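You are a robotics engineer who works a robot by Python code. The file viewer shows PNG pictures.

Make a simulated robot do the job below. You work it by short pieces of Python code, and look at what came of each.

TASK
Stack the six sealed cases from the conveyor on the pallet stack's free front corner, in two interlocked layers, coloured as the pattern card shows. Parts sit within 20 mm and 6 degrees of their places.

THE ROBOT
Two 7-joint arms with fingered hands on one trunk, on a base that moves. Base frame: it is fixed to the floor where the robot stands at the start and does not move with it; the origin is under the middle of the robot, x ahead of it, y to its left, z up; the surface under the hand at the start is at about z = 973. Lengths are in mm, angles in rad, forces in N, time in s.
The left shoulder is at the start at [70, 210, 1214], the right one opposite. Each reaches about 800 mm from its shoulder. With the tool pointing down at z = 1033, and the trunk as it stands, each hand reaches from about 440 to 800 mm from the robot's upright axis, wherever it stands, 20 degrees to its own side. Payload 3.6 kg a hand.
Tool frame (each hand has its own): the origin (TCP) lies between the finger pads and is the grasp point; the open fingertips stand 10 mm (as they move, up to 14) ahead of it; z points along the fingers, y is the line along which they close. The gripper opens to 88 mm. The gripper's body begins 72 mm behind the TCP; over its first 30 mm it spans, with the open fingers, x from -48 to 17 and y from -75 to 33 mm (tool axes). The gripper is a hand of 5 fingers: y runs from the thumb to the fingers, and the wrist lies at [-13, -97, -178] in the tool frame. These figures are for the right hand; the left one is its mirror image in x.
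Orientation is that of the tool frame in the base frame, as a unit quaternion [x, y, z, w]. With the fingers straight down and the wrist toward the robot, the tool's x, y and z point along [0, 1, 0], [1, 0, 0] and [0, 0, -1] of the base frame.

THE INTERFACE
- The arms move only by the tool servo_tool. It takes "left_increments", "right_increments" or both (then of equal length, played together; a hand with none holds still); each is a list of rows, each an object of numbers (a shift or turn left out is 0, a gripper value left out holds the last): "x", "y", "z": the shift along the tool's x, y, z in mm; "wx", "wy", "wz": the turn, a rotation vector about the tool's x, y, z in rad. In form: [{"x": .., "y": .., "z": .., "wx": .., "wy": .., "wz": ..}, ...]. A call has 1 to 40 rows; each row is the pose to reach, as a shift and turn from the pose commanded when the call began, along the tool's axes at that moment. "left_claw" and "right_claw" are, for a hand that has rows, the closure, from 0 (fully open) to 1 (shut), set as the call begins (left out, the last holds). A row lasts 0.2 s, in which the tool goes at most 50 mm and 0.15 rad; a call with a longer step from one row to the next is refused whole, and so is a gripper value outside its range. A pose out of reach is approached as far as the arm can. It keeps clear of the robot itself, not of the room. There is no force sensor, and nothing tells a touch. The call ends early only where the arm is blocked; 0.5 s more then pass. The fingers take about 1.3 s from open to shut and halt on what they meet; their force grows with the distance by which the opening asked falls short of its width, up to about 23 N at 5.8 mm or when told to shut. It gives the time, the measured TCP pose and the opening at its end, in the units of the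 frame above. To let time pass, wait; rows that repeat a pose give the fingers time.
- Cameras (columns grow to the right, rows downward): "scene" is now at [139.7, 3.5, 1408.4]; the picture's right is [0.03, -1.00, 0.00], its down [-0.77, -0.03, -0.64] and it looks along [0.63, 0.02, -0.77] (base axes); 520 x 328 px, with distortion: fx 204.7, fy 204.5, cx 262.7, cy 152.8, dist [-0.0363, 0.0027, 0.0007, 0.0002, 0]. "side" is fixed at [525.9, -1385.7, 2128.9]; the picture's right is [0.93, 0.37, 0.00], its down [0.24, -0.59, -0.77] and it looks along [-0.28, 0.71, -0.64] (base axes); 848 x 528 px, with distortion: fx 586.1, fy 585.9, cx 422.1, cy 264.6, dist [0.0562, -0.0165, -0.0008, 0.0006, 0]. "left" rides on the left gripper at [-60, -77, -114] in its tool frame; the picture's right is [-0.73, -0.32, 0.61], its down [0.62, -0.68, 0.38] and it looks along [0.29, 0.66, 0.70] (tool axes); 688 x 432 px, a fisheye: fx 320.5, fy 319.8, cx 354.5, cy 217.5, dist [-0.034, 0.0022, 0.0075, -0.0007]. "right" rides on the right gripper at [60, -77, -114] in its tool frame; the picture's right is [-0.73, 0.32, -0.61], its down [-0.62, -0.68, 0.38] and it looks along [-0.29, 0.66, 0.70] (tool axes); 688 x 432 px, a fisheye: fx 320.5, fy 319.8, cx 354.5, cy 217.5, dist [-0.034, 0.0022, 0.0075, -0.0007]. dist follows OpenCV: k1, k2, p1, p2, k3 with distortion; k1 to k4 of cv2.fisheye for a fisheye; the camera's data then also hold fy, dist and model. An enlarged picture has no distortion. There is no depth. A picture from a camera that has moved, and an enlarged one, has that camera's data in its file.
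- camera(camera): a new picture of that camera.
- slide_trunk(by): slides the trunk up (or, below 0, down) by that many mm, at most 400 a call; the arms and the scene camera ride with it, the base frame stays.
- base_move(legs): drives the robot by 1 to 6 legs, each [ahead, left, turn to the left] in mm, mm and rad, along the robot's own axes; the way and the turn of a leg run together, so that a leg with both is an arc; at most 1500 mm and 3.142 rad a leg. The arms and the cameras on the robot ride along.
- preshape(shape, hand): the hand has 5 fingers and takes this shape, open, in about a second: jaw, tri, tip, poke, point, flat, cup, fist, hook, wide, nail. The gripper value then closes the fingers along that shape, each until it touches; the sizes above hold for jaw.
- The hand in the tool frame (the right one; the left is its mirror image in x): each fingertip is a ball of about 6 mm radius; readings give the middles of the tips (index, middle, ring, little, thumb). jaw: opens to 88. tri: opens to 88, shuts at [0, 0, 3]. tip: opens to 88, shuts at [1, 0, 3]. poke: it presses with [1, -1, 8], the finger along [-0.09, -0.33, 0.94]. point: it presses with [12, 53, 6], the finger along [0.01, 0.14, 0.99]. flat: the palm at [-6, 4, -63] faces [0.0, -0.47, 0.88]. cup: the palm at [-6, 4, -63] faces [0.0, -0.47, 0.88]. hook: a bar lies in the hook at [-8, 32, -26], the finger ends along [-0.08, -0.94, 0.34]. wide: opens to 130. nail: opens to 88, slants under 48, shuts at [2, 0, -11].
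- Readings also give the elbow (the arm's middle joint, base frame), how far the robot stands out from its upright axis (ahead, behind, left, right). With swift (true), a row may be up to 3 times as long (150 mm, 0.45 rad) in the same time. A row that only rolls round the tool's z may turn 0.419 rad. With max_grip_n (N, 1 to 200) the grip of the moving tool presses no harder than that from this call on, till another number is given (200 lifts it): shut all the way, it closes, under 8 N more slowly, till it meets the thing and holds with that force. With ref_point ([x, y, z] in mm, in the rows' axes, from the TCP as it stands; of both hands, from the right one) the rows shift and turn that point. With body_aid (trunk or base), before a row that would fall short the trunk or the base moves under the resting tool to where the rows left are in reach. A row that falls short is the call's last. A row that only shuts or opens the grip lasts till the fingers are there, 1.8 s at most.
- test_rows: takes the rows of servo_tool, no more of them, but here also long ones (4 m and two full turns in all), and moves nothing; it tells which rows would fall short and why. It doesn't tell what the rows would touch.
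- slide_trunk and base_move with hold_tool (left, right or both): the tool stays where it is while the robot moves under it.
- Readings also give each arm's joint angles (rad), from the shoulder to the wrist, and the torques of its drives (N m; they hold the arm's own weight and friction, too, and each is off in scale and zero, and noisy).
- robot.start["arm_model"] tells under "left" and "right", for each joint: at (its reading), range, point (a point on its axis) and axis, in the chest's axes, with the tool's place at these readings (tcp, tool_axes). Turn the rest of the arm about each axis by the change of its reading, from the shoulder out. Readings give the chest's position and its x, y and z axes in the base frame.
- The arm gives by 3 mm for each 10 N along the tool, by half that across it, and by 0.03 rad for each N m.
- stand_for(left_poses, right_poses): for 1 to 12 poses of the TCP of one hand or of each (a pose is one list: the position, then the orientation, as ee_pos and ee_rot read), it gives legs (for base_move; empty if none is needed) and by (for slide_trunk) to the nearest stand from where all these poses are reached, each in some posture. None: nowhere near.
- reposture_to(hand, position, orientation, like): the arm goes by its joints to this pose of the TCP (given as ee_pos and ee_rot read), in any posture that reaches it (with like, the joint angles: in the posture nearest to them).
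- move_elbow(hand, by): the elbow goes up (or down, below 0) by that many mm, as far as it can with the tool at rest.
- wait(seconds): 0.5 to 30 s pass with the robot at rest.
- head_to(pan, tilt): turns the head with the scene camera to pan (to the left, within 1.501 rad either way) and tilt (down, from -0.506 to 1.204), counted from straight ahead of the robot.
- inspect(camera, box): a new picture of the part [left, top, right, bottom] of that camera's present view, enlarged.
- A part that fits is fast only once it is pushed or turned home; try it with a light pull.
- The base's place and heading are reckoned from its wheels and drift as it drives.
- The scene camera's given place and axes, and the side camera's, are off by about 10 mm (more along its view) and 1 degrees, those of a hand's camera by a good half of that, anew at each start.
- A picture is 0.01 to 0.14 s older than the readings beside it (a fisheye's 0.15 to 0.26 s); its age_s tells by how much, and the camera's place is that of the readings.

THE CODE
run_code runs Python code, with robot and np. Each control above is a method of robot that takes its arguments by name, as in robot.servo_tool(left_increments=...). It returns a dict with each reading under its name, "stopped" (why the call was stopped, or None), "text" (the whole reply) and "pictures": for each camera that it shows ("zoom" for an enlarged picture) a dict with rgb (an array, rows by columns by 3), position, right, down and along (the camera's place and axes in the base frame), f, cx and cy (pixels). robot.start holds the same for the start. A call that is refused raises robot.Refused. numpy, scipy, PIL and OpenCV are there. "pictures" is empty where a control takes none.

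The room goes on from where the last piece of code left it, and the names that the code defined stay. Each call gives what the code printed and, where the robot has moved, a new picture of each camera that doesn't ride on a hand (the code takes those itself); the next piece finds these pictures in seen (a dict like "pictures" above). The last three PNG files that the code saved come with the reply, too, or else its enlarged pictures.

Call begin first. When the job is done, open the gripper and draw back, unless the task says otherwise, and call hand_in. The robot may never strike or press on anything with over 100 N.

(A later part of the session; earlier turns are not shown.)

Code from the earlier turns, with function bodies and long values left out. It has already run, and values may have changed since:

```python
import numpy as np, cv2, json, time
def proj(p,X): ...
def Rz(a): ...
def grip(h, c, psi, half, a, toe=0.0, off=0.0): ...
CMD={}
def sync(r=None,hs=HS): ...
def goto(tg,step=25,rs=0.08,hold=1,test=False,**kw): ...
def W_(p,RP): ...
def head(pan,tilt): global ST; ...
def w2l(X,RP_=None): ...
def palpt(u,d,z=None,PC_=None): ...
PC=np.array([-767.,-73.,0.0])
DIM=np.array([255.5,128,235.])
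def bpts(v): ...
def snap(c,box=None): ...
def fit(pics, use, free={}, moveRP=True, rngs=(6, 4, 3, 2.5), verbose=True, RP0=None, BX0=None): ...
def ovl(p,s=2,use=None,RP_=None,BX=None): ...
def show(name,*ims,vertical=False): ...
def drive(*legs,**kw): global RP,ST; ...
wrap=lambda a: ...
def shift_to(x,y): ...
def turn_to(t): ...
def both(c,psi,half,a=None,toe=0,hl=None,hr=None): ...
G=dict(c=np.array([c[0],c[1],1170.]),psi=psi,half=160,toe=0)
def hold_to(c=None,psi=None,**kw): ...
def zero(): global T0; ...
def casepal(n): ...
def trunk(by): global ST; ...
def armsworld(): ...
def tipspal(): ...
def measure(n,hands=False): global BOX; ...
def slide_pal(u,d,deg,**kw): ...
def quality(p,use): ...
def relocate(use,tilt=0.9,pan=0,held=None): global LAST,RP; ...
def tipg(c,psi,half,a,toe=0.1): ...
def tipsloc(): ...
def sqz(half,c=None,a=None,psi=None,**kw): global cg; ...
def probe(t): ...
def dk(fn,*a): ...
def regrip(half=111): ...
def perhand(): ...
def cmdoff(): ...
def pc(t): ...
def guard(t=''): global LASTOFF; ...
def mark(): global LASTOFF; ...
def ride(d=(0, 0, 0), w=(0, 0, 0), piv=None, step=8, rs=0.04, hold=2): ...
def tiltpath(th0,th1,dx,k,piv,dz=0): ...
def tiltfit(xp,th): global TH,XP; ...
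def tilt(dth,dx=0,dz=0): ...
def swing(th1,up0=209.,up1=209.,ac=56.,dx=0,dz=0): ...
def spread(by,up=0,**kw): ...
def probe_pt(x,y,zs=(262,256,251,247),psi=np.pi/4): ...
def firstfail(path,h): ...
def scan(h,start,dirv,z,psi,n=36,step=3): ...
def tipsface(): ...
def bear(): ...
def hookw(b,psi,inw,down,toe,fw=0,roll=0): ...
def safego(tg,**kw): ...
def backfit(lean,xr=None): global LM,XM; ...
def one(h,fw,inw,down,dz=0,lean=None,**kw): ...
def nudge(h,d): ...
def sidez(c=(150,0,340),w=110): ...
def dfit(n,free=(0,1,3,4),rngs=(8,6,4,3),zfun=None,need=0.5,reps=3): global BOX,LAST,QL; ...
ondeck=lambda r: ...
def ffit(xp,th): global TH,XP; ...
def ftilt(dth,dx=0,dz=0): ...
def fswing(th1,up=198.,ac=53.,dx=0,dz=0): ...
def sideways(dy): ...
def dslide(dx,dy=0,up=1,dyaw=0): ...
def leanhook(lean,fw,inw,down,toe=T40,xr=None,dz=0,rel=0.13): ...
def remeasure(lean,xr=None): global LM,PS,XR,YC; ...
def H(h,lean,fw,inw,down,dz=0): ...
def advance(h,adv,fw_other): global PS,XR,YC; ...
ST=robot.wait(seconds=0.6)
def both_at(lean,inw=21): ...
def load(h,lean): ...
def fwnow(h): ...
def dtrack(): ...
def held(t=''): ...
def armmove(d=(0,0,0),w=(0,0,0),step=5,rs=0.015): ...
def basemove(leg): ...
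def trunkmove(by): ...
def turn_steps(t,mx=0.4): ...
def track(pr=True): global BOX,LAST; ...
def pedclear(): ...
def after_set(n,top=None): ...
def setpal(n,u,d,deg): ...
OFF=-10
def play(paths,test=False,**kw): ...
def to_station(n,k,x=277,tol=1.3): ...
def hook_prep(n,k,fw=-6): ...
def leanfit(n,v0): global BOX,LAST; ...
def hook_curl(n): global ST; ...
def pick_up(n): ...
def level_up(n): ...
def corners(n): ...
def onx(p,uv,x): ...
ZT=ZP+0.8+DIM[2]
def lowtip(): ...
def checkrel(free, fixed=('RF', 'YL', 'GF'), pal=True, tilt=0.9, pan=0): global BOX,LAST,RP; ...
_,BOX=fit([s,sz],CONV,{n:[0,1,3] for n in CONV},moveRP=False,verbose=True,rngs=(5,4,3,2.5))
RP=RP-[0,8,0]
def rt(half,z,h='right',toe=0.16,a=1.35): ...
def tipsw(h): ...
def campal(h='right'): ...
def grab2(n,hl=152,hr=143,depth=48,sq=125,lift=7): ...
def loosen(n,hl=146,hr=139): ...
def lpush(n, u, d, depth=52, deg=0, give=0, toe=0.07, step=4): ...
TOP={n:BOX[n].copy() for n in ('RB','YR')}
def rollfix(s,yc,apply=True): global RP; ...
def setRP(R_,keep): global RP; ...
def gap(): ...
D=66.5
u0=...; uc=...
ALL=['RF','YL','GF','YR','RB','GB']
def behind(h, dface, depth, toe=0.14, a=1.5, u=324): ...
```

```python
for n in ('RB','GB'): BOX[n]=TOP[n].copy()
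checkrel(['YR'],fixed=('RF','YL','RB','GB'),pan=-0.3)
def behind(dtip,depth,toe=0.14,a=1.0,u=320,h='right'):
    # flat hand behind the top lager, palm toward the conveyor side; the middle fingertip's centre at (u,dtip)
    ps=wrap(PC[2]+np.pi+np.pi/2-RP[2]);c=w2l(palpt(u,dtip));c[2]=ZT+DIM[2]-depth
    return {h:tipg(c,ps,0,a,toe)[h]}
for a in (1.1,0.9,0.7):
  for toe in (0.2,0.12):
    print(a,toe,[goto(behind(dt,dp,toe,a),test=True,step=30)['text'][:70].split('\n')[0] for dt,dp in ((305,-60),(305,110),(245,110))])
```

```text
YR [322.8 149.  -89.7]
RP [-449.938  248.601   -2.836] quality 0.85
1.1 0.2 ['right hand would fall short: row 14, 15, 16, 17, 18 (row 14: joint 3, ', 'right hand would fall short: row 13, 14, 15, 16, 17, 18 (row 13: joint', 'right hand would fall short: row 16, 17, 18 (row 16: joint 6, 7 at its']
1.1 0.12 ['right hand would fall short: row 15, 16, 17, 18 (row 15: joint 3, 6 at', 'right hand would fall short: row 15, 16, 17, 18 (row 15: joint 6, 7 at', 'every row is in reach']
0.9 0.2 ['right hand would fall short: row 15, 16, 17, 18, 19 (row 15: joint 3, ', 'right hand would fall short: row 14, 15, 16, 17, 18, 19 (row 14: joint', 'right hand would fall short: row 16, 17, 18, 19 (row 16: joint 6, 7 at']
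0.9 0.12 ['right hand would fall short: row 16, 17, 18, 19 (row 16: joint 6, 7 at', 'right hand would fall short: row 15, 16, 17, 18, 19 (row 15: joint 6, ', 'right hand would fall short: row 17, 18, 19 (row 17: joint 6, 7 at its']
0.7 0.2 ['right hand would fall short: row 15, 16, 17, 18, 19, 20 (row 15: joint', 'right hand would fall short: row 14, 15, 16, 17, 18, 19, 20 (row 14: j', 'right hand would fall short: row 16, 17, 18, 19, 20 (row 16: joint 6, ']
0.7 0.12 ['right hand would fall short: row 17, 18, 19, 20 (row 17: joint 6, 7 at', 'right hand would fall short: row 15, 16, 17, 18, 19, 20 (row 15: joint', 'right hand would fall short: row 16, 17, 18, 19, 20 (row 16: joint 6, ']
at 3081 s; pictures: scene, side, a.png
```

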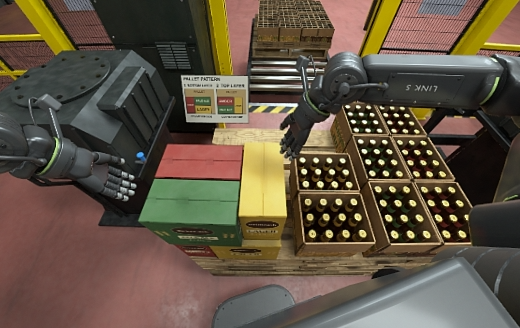

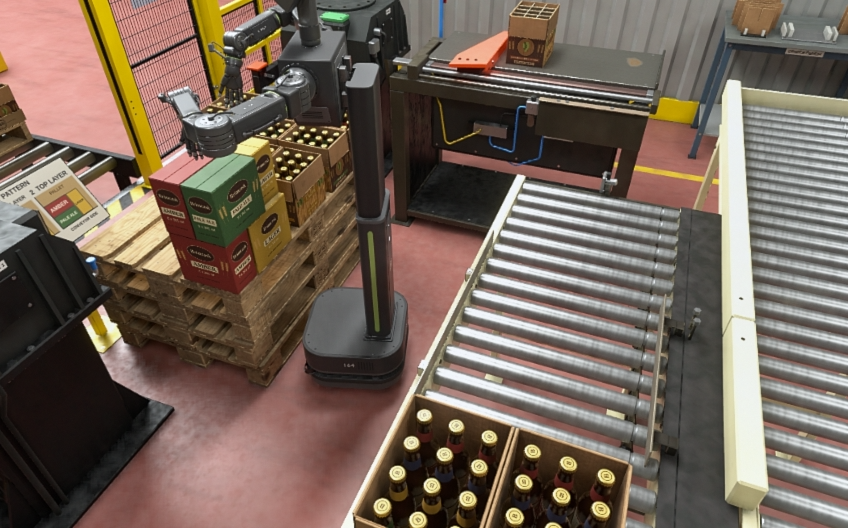

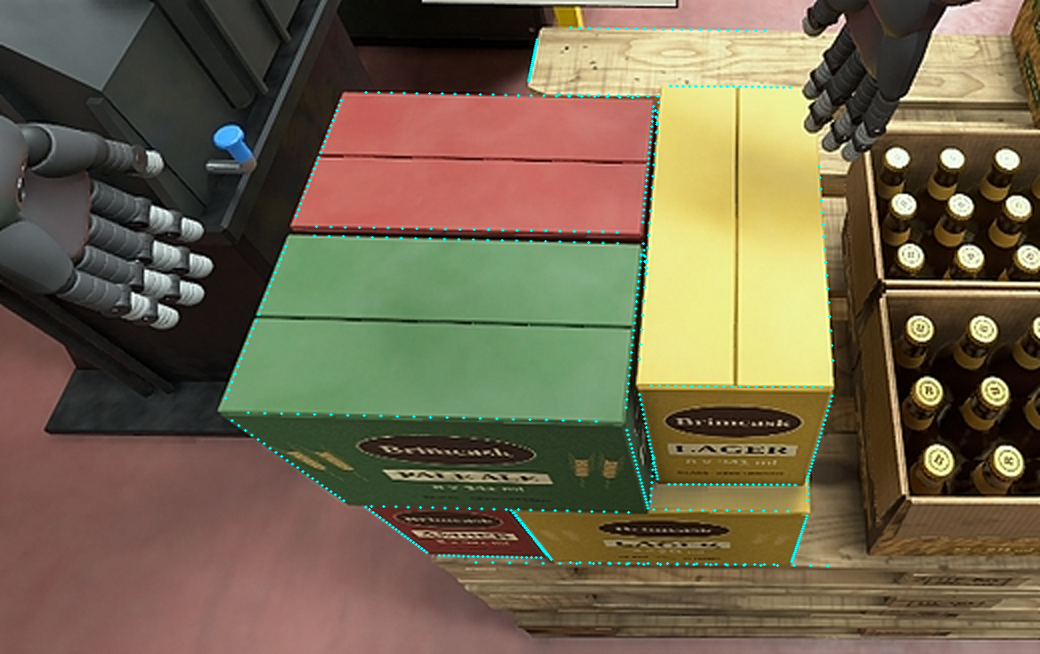

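```python
shift_to(-425,450);turn_to(np.pi+0.011+0.75);sync()
relocate(['pal']+ALL,pan=-0.45);shift_to(-455,450);sync();relocate(['pal']+ALL,pan=-0.45)
checkrel(['YR'],fixed=('RF','YL','RB','GB'),pan=-0.4);armsworld()
for a in (1.4,1.25,1.1):
  for toe in (0.16,0.1):
    print(a,toe,[goto(behind(dt,dp,toe,a),test=True,step=30)['text'][:90].split('\n')[0] for dt,dp in ((305,-60),(305,150),(245,150))])
```

```text
drive None odo step [ -83.6 -180.3] 0.0 RP [-424.514  445.722   -2.836]
drive None odo step [-0.  -5.8] 0.457 RP [-426.248  451.236   -2.379]
located [-427.841  453.15    -2.388] was [-426.248  451.236   -2.379] quality 0.83
drive None odo step [ 23.6 -11.9] 0.004 RP [-453.206  445.677   -2.384]
located [-453.354  445.699   -2.383] was [-453.206  445.677   -2.384] quality 0.84
YR [322.6 148.2  90. ]
RP [-452.531  443.823   -2.385] quality 0.77
left elbow [-272.  -50. 1400.] wrist [-561.   -4. 1389.]
right elbow [-937.  651. 1432.] wrist [-906.  363. 1389.]
1.4 0.16 ['right hand would fall short: row 10, 11, 12 (row 10: joint 3, 6 at its end (1 is at the sh', 'right hand would fall short: row 9, 10, 11, 12 (row 9: joint 6 at its end (1 is at the sho', 'every row is in reach']
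1.4 0.1 ['right hand would fall short: row 11, 12 (row 11: joint 3, 6 at its end (1 is at the should', 'right hand would fall short: row 10, 11, 12 (row 10: joint 6 at its end (1 is at the shoul', 'every row is in reach']
1.25 0.16 ['right hand would fall short: row 11, 12 (row 11: joint 6 at its end (1 is at the shoulder)', 'right hand would fall short: row 10, 11, 12 (row 10: joint 6 at its end (1 is at the shoul', 'every row is in reach']
1.25 0.1 ['every row is in reach', 'right hand would fall short: row 10, 11, 12 (row 10: joint 6 at its end (1 is at the shoul', 'every row is in reach']
1.1 0.16 ['every row is in reach', 'right hand would fall short: row 11, 12, 13 (row 11: joint 6 at its end (1 is at the shoul', 'every row is in reach']
1.1 0.1 ['every row is in reach', 'right hand would fall short: row 12, 13 (row 12: the arm is stretched; short by 17.0 mm an', 'every row is in reach']
at 3091 s; pictures: scene, side, a.png
```

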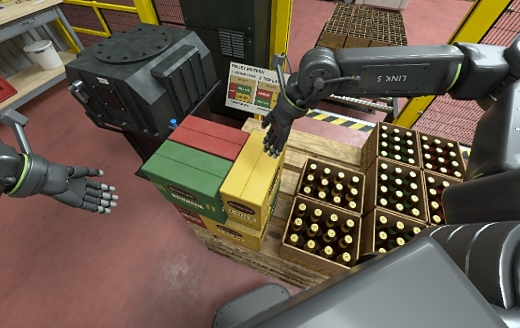

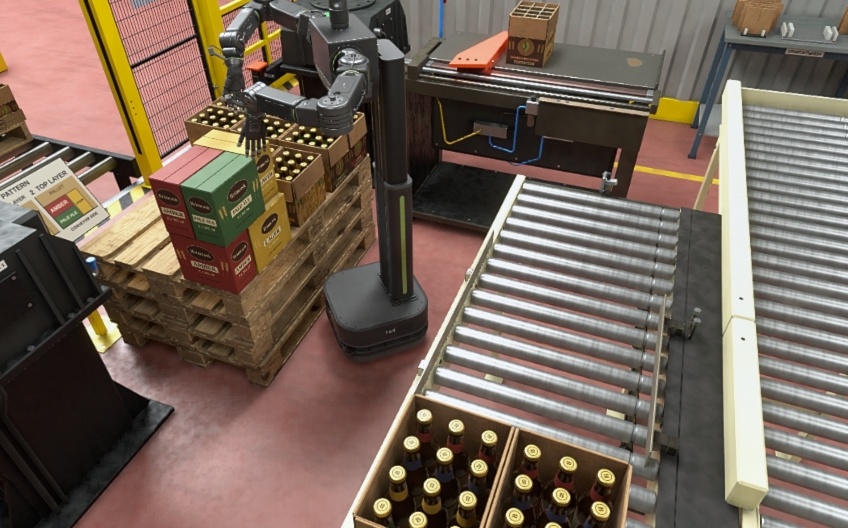

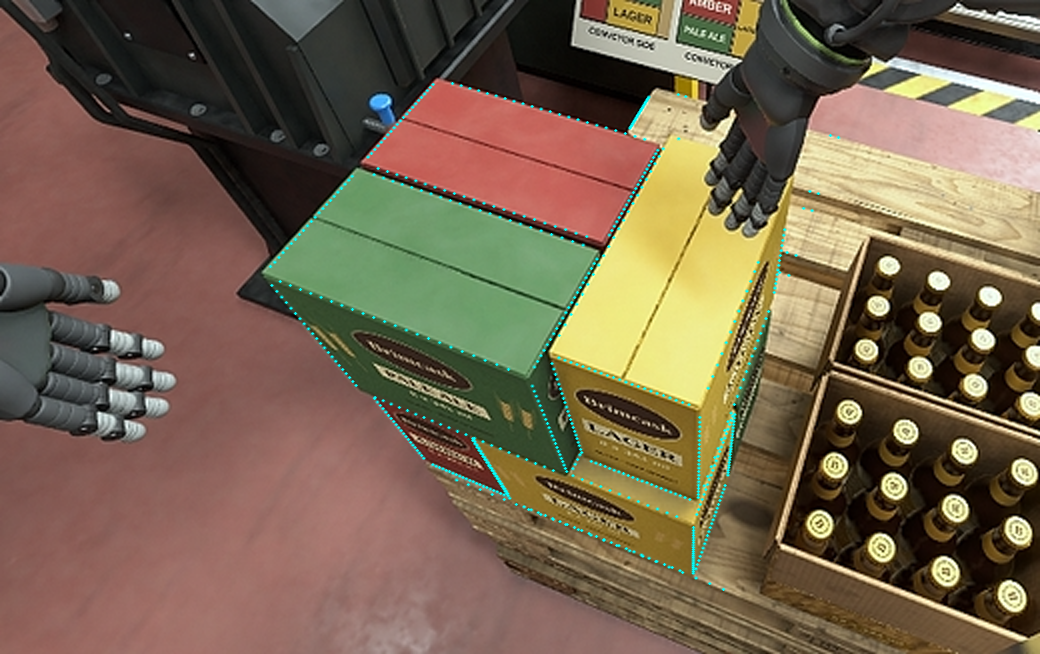

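```python
safego(behind(298,-100,0.13,1.1),step=20,rs=0.08);safego(behind(298,-45,0.13,1.1),step=12,rs=0.08);sync();tipspal();campal();print(lowtip())
print([goto({'right':(CMD['right'][0]+Rz(-RP[2])@[dx,0,0],CMD['right'][1])},test=True)['text'][:30] for dx in (25,55)])
trunk(-70);o=pc('in');assert np.linalg.norm(o['right'][0])<5
trunk(-110);o=pc('down');sync();tipspal();campal();print(lowtip());armsworld();zero()
checkrel(['YR'],fixed=('RF','YL','RB','GB'),pan=-0.4,tilt=0.75)
```

```text
left [[80.0, -109.0], [93.0, -122.0], [105.0, -136.0], [118.0, -153.0]]
right [[309.0, 297.0], [323.0, 293.0], [342.0, 298.0], [369.0, 302.0]]
right camera [346. 329.] 1291
[np.float64(1157.0), np.float64(1089.0)]
['every row is in reach\nright fi', 'every row is in reach\nright fi']
trunk None -70 1329.7
    in l real [-0.  -0.2 -1.3] mine [0.4 0.6 0. ] | r real [-0.6  1.6  0.4] mine [-1.   1.4  0.3] N [10.9, 1.6] t 3097.8
trunk None -110 1218.7
    down l real [-0.1  2.  -0.5] mine [0.3 2.7 0.8] | r real [-0.2  0.1 -2.5] mine [-0.6 -0.1 -2.6] N [15.0, 3.3] t 3099.7
left [[82.0, -108.0], [94.0, -120.0], [107.0, -135.0], [120.0, -151.0]]
right [[308.0, 298.0], [322.0, 294.0], [341.0, 299.0], [368.0, 302.0]]
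right camera [346. 330.] 1113
[np.float64(975.0), np.float64(911.0)]
left elbow [-271.  -50. 1220.] wrist [-560.   -4. 1209.]
right elbow [-955.  545. 1209.] wrist [-1149.   346.  1116.]
YR [320.9 149.9 -90. ]
RP [-453.449  444.191   -2.382] quality 0.74
at 3103 s; pictures: scene, side, a.png
```

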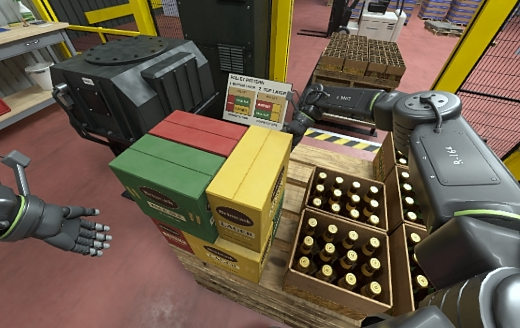

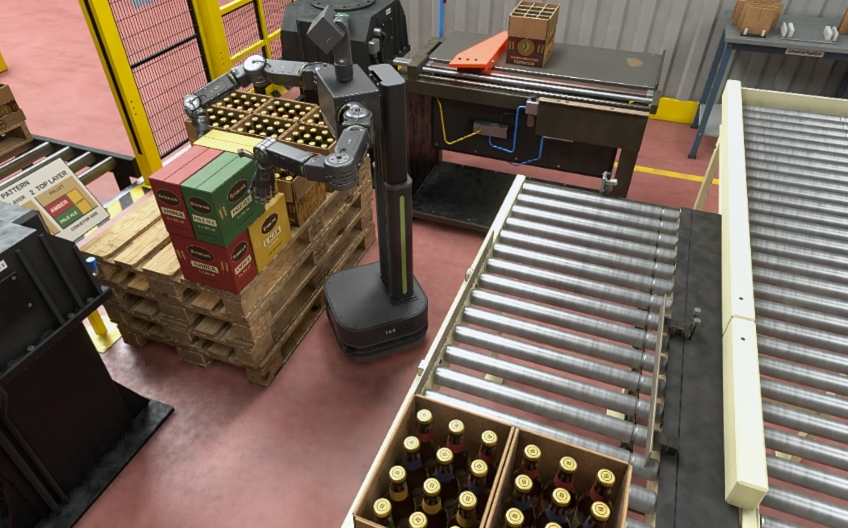

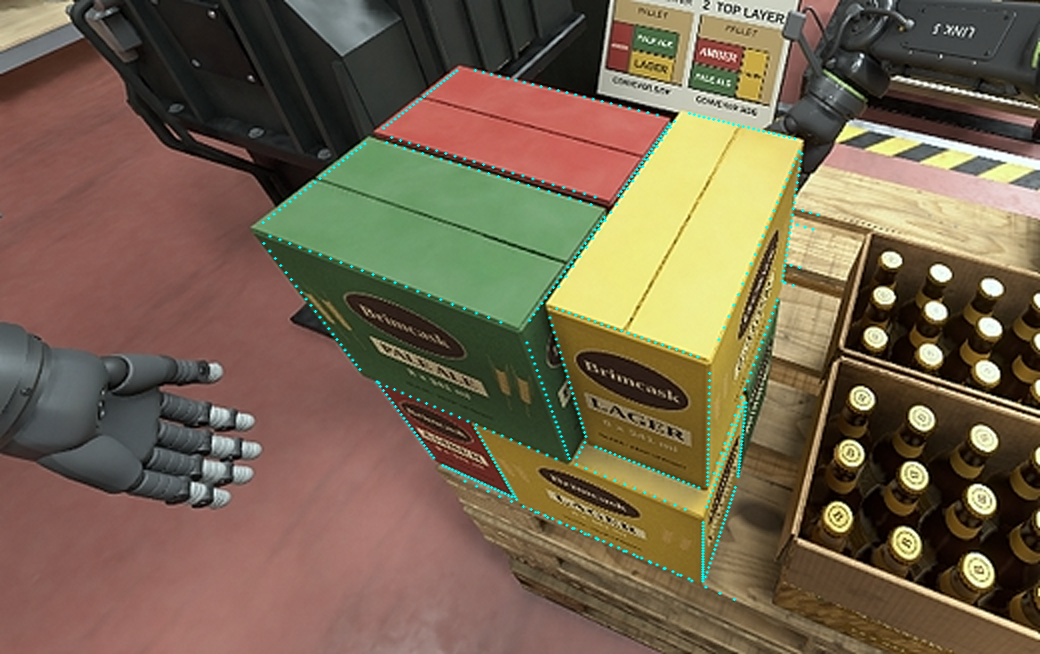

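```python
def rmove(du,dd,dz=0,step=3):
    v=Rz(-RP[2])@(palpt(du,dd)-palpt(0,0))+[0,0,dz];safego({'right':(CMD['right'][0]+v,CMD['right'][1])},step=step);return pc('pull')
rmove(-18,-8,step=5);rmove(0,-12);tipspal();measure('YR');d0=casepal('YR')[1]
for i in range(9):
    u0=casepal('YR')
    if u0[1]<133.5: break
    o=rmove(0,-min(7,max(3,u0[1]-131-3)),step=2.5)
    if i>0: setpal('YR',u0[0],u0[1]-3,u0[3])
    measure('YR')
    if np.linalg.norm(o['right'][0])>24 or abs(abs(casepal('YR')[3])-90)>2.5: print('halt');break
tipspal()
checkrel(['YR'],fixed=('RF','YL','RB','GB'),pan=-0.4,tilt=0.75)
```

```text
pull l real [-0.7 -1.3 -1.5] mine [-0.3 -2.9 -1.4] | r real [-0.1  0.4 -0.5] mine [0.2 0.4 1.6] N [-0.4, 4.3] t 3104.1
    pull l real [-0.9 -1.  -1.5] mine [-0.4 -2.6 -1.5] | r real [-0.3  2.3 -1. ] mine [-0.4  1.9  1. ] N [1.2, 3.7] t 3106.1
left [[79.0, -110.0], [92.0, -122.0], [104.0, -137.0], [118.0, -153.0]]
right [[291.0, 282.0], [303.0, 283.0], [322.0, 282.0], [350.0, 284.0]]
   -> YR [321.2 149.6 -89.9] lean if free -0.1 deg
    pull l real [-1.7  0.9 -0. ] mine [-1.1 -0.9  0. ] | r real [-7.1  8.9  0.1] mine [-6.9  8.9  1.9] N [-2.7, 19.2] t 3107.7
   -> YR [321.1 149.7  90. ] lean if free -0.1 deg
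    pull l real [-2.   1.1  0.1] mine [-1.4 -0.6  0.1] | r real [-10.1  11.3  -0.4] mine [-9.6 10.9  1.6] N [-1.8, 24.0] t 3109.3
   -> YR [320.9 149.4  89.9] lean if free -0.1 deg
    pull l real [-1.6  0.7 -0.1] mine [-1.1 -0.9 -0. ] | r real [-7.   7.3  0.1] mine [-6.9  6.9  2.4] N [0.1, 19.7] t 3110.9
   -> YR [322.1 131.6 -89.7] lean if free -0.1 deg
left [[80.0, -108.0], [93.0, -121.0], [105.0, -135.0], [119.0, -152.0]]
right [[290.0, 264.0], [303.0, 264.0], [323.0, 263.0], [349.0, 269.0]]
YR [323.5 130.9 -89.8]
RP [-453.425  445.308   -2.382] quality 0.76
at 3112 s; pictures: scene, side, a.png
```

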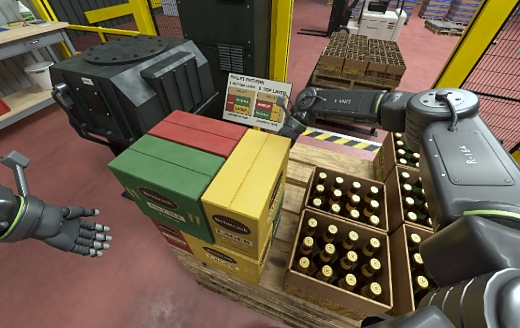

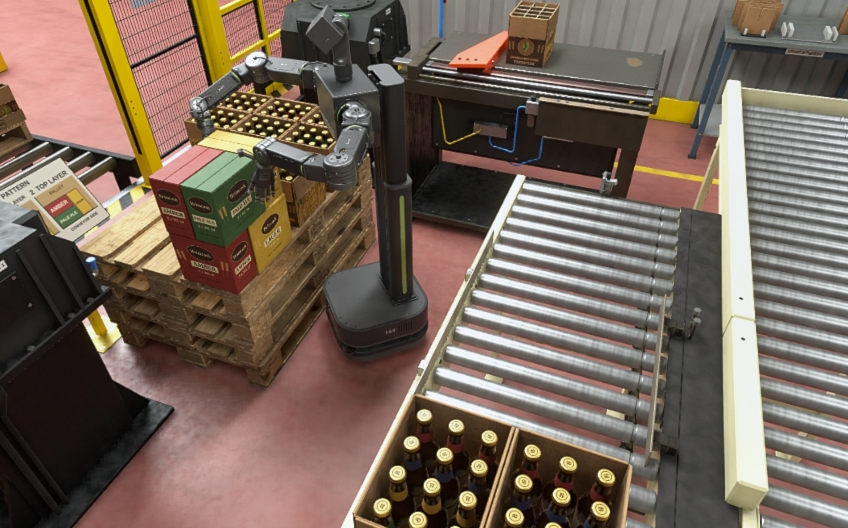

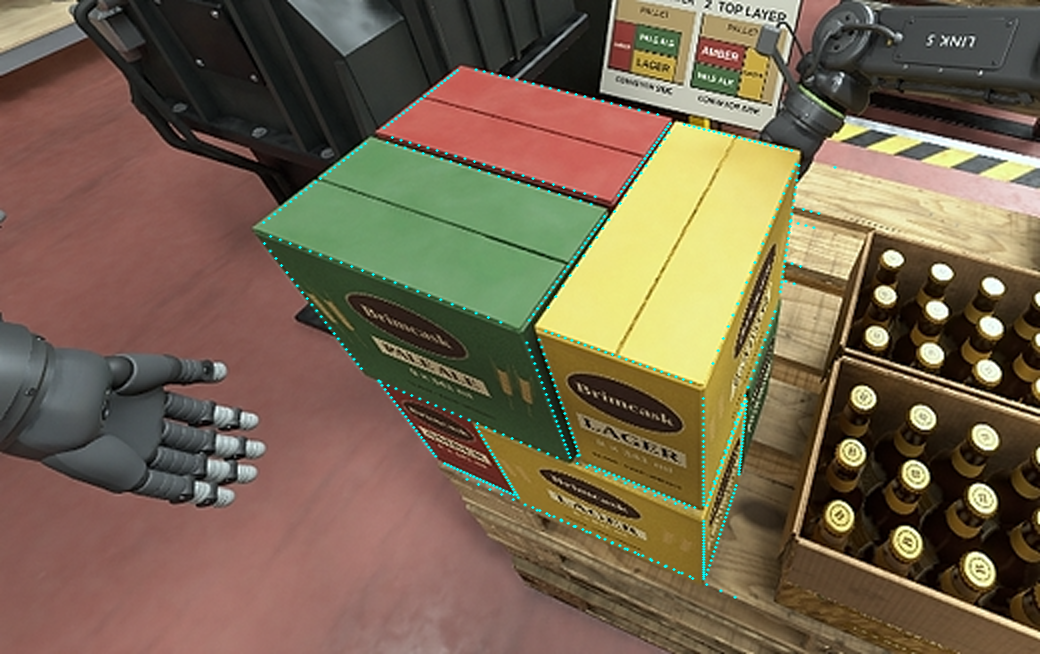

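```python
rmove(10,35,step=6);sync();trunk(175);sync();print(lowtip());assert lowtip()[1]>1075
p,R=CMD['right'];safego({'right':(p+[0,0,50],R)},step=12);sync()
safego(both([430,0,1250],0,230,a=1.4,toe=.05),step=25,rs=0.08);sync();print(lowtip());assert min(lowtip())>1120
TOP['YR']=BOX['YR'].copy()
shift_to(-390,380);turn_to(np.pi+0.011);shift_to(-330,100);sync()
relocate(['pal']+ALL)
safego(both([360,0,1300],0,300,a=1.4,toe=.05),step=25,rs=0.08);sync()
head(0,0.8);s=snap('scene')
uv=proj(W_(s,RP),np.vstack([bpts(BOX[n]) for n in ALL]+[[palpt(0,0),palpt(0,700),palpt(500,0)]]));lo=np.maximum(uv.min(0)-12,0);hi=np.minimum(uv.max(0)+12,[520,328])
sz=snap('scene',[int(lo[0]),int(lo[1]),int(hi[0]),int(hi[1])]);sd=snap('side',[130,110,320,310])
R1,B1=fit([sz,s],['pal']+ALL,{n:[0,1,3] for n in ALL if n!='GF'},rngs=(2.5,2),verbose=False)
keepB=BOX;BOX=B1
NOM={'RF':(64,130),'GF':(260,196),'YL':(260,64),'RB':(128,196),'GB':(128,64),'YR':(324,130)}
for n in ALL: cp=casepal(n);print(n,cp[[0,1,3]],'off',(cp[:2]-NOM[n]).round(1))
RP=R1;show('a.png',ovl(sz,2,use=['pal']+ALL));show('b.png',sd['rgb'])
uv=proj(W_(s,RP),np.array([[-1700,-60,740.]]))[0];cz=snap('scene',[int(uv[0]-45),int(uv[1]-32),int(uv[0]+45),int(uv[1]+32)]);show('c.png',cv2.resize(cz['rgb'],None,fx=2,fy=2,interpolation=cv2.INTER_CUBIC))
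```

```text
pull l real [-0.5 -1.   0.1] mine [-0.1 -2.6  0.1] | r real [0.3 0.  0.6] mine [ 0.7 -0.   2.9] N [0.2, 4.6] t 3113.8
trunk None 175 1393.8
[np.float64(1151.0), np.float64(1084.0)]
[np.float64(1153.0), np.float64(1156.0)]
drive None odo step [-2.  95.1] -0.004 RP [-386.5    377.713   -2.386]
drive None odo step [-2.2  2. ] -0.761 RP [-383.501  377.773    3.136]
drive None odo step [-51.4 271.4] 0.004 RP [-333.676  106.055    3.14 ]
located [-331.058  106.32     3.156] was [-333.676  106.055    3.14 ] quality 0.84
RF [ 63.6 132.7 -87.7] off [-0.4  2.7]
YL [263.2  61.8  -0.7] off [ 3.2 -2.2]
GF [262.3 197.6   0.1] off [2.3 1.6]
YR [325.4 131.8 -89.7] off [1.4 1.8]
RB [127.4 200.1  -0.5] off [-0.6  4.1]
GB [126.7  64.   -0.8] off [-1.3  0. ]
at 3135 s; pictures: scene, side, a.png, b.png, c.png
```

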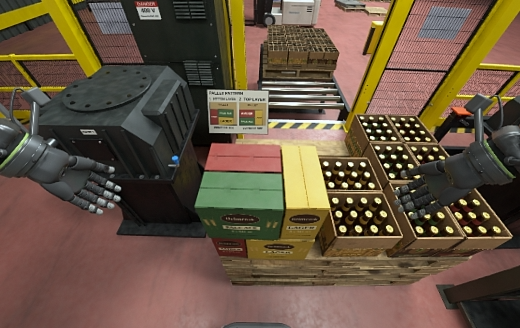

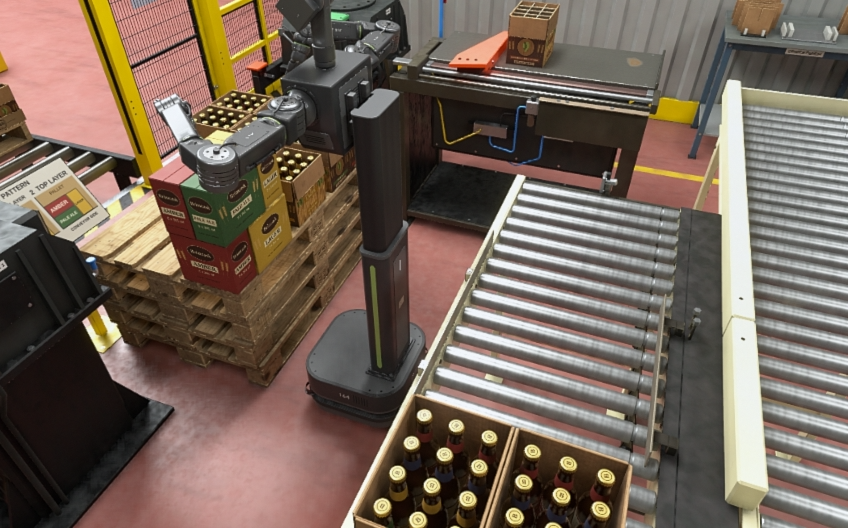

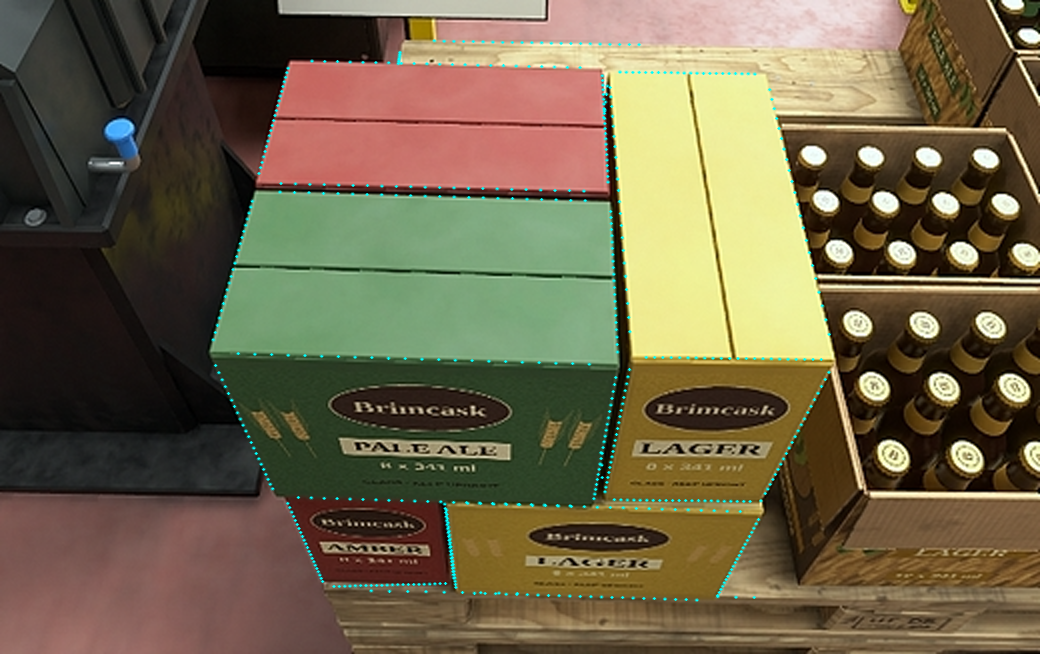

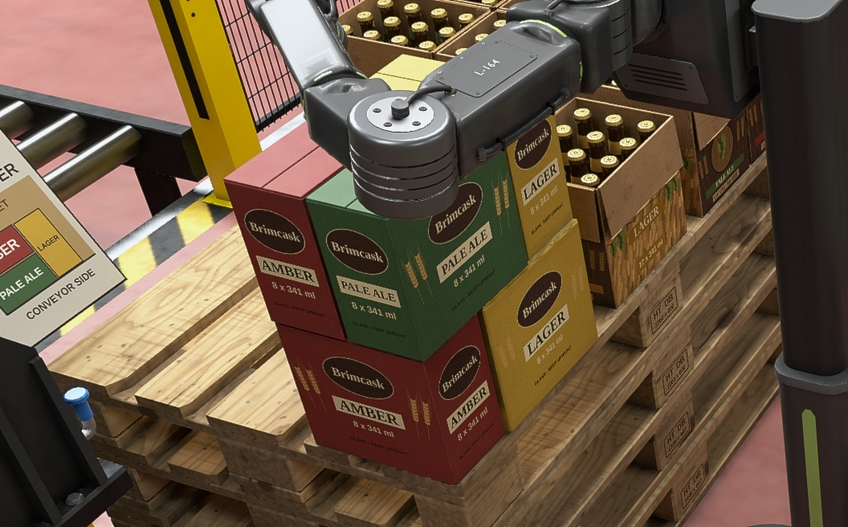

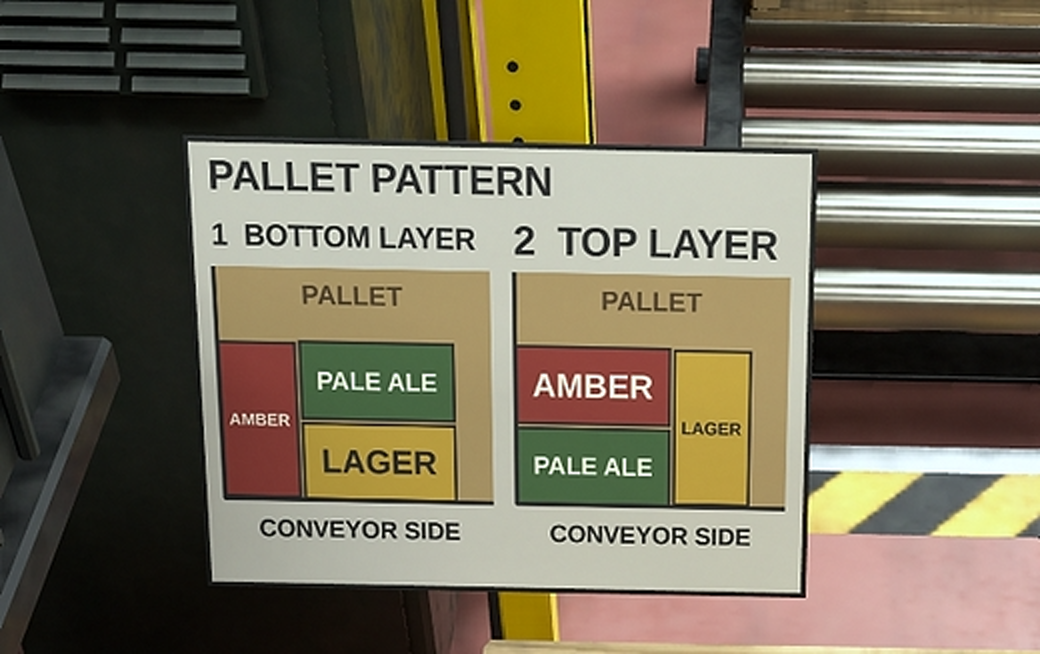

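```python
BOX=keepB
drive([-70,0,0]);sync()
safego(both([400,0,1330],0,200,a=1.4,toe=.05),step=25,rs=0.08);sync()
ST=robot.servo_tool(left_increments=[{'x':0.0}]*3,right_increments=[{'x':0.0}]*3,left_claw=0,right_claw=0);sync()
ST=robot.wait(seconds=3)
sd=snap('side',[130,110,320,310]);print('side fit quality %.2f'%quality(sd,ALL))
_,B2=fit([sd],ALL,{n:[0,1,3] for n in ('RF','YL','RB','GB')},moveRP=False,rngs=(4,3),verbose=False)
kb=BOX;BOX=B2
for n in ('RF','YL','RB','GB'): print(n,casepal(n)[[0,1,3]])
BOX=kb
show('a.png',ovl(sd,1,use=ALL));print(lowtip(),{k:ST[k] for k in ST if 'opening' in k})
```

```text
drive None odo step [-70.1   0.9] -0.003 RP [-261.661  107.616   -3.131]
side fit quality 0.47
RF [ 67.  133.6  88.9]
YL [264.7  62.6  -1. ]
RB [131.1 201.1   0. ]
GB [130.4  64.3  -1.9]
[np.float64(1233.0), np.float64(1234.0)] {}
at 3144 s; pictures: scene, side, a.png
```

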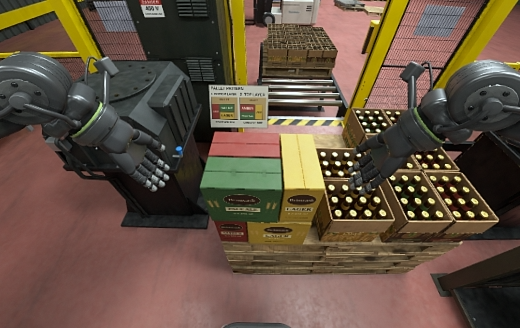

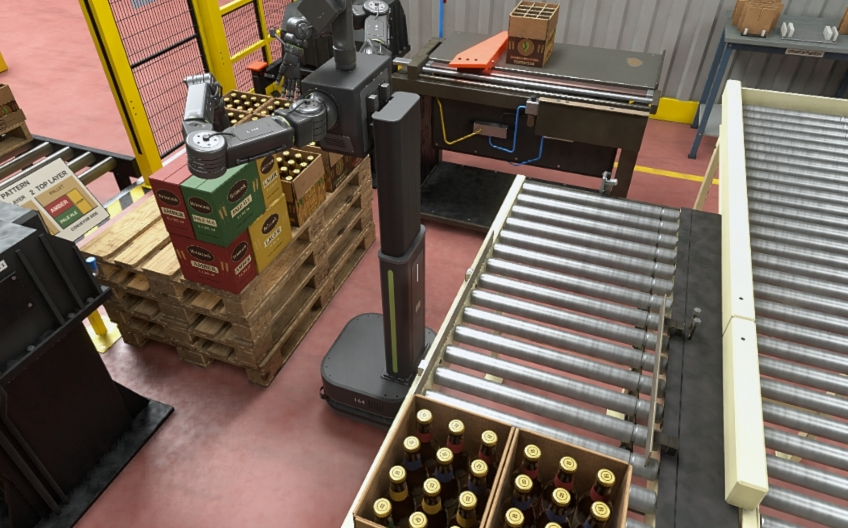

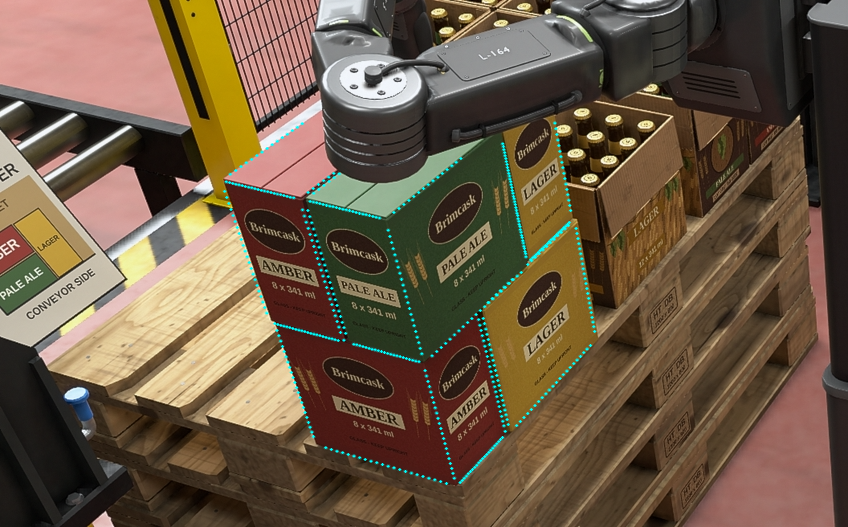

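Request:
hand_in()

```text
Handed in.
```

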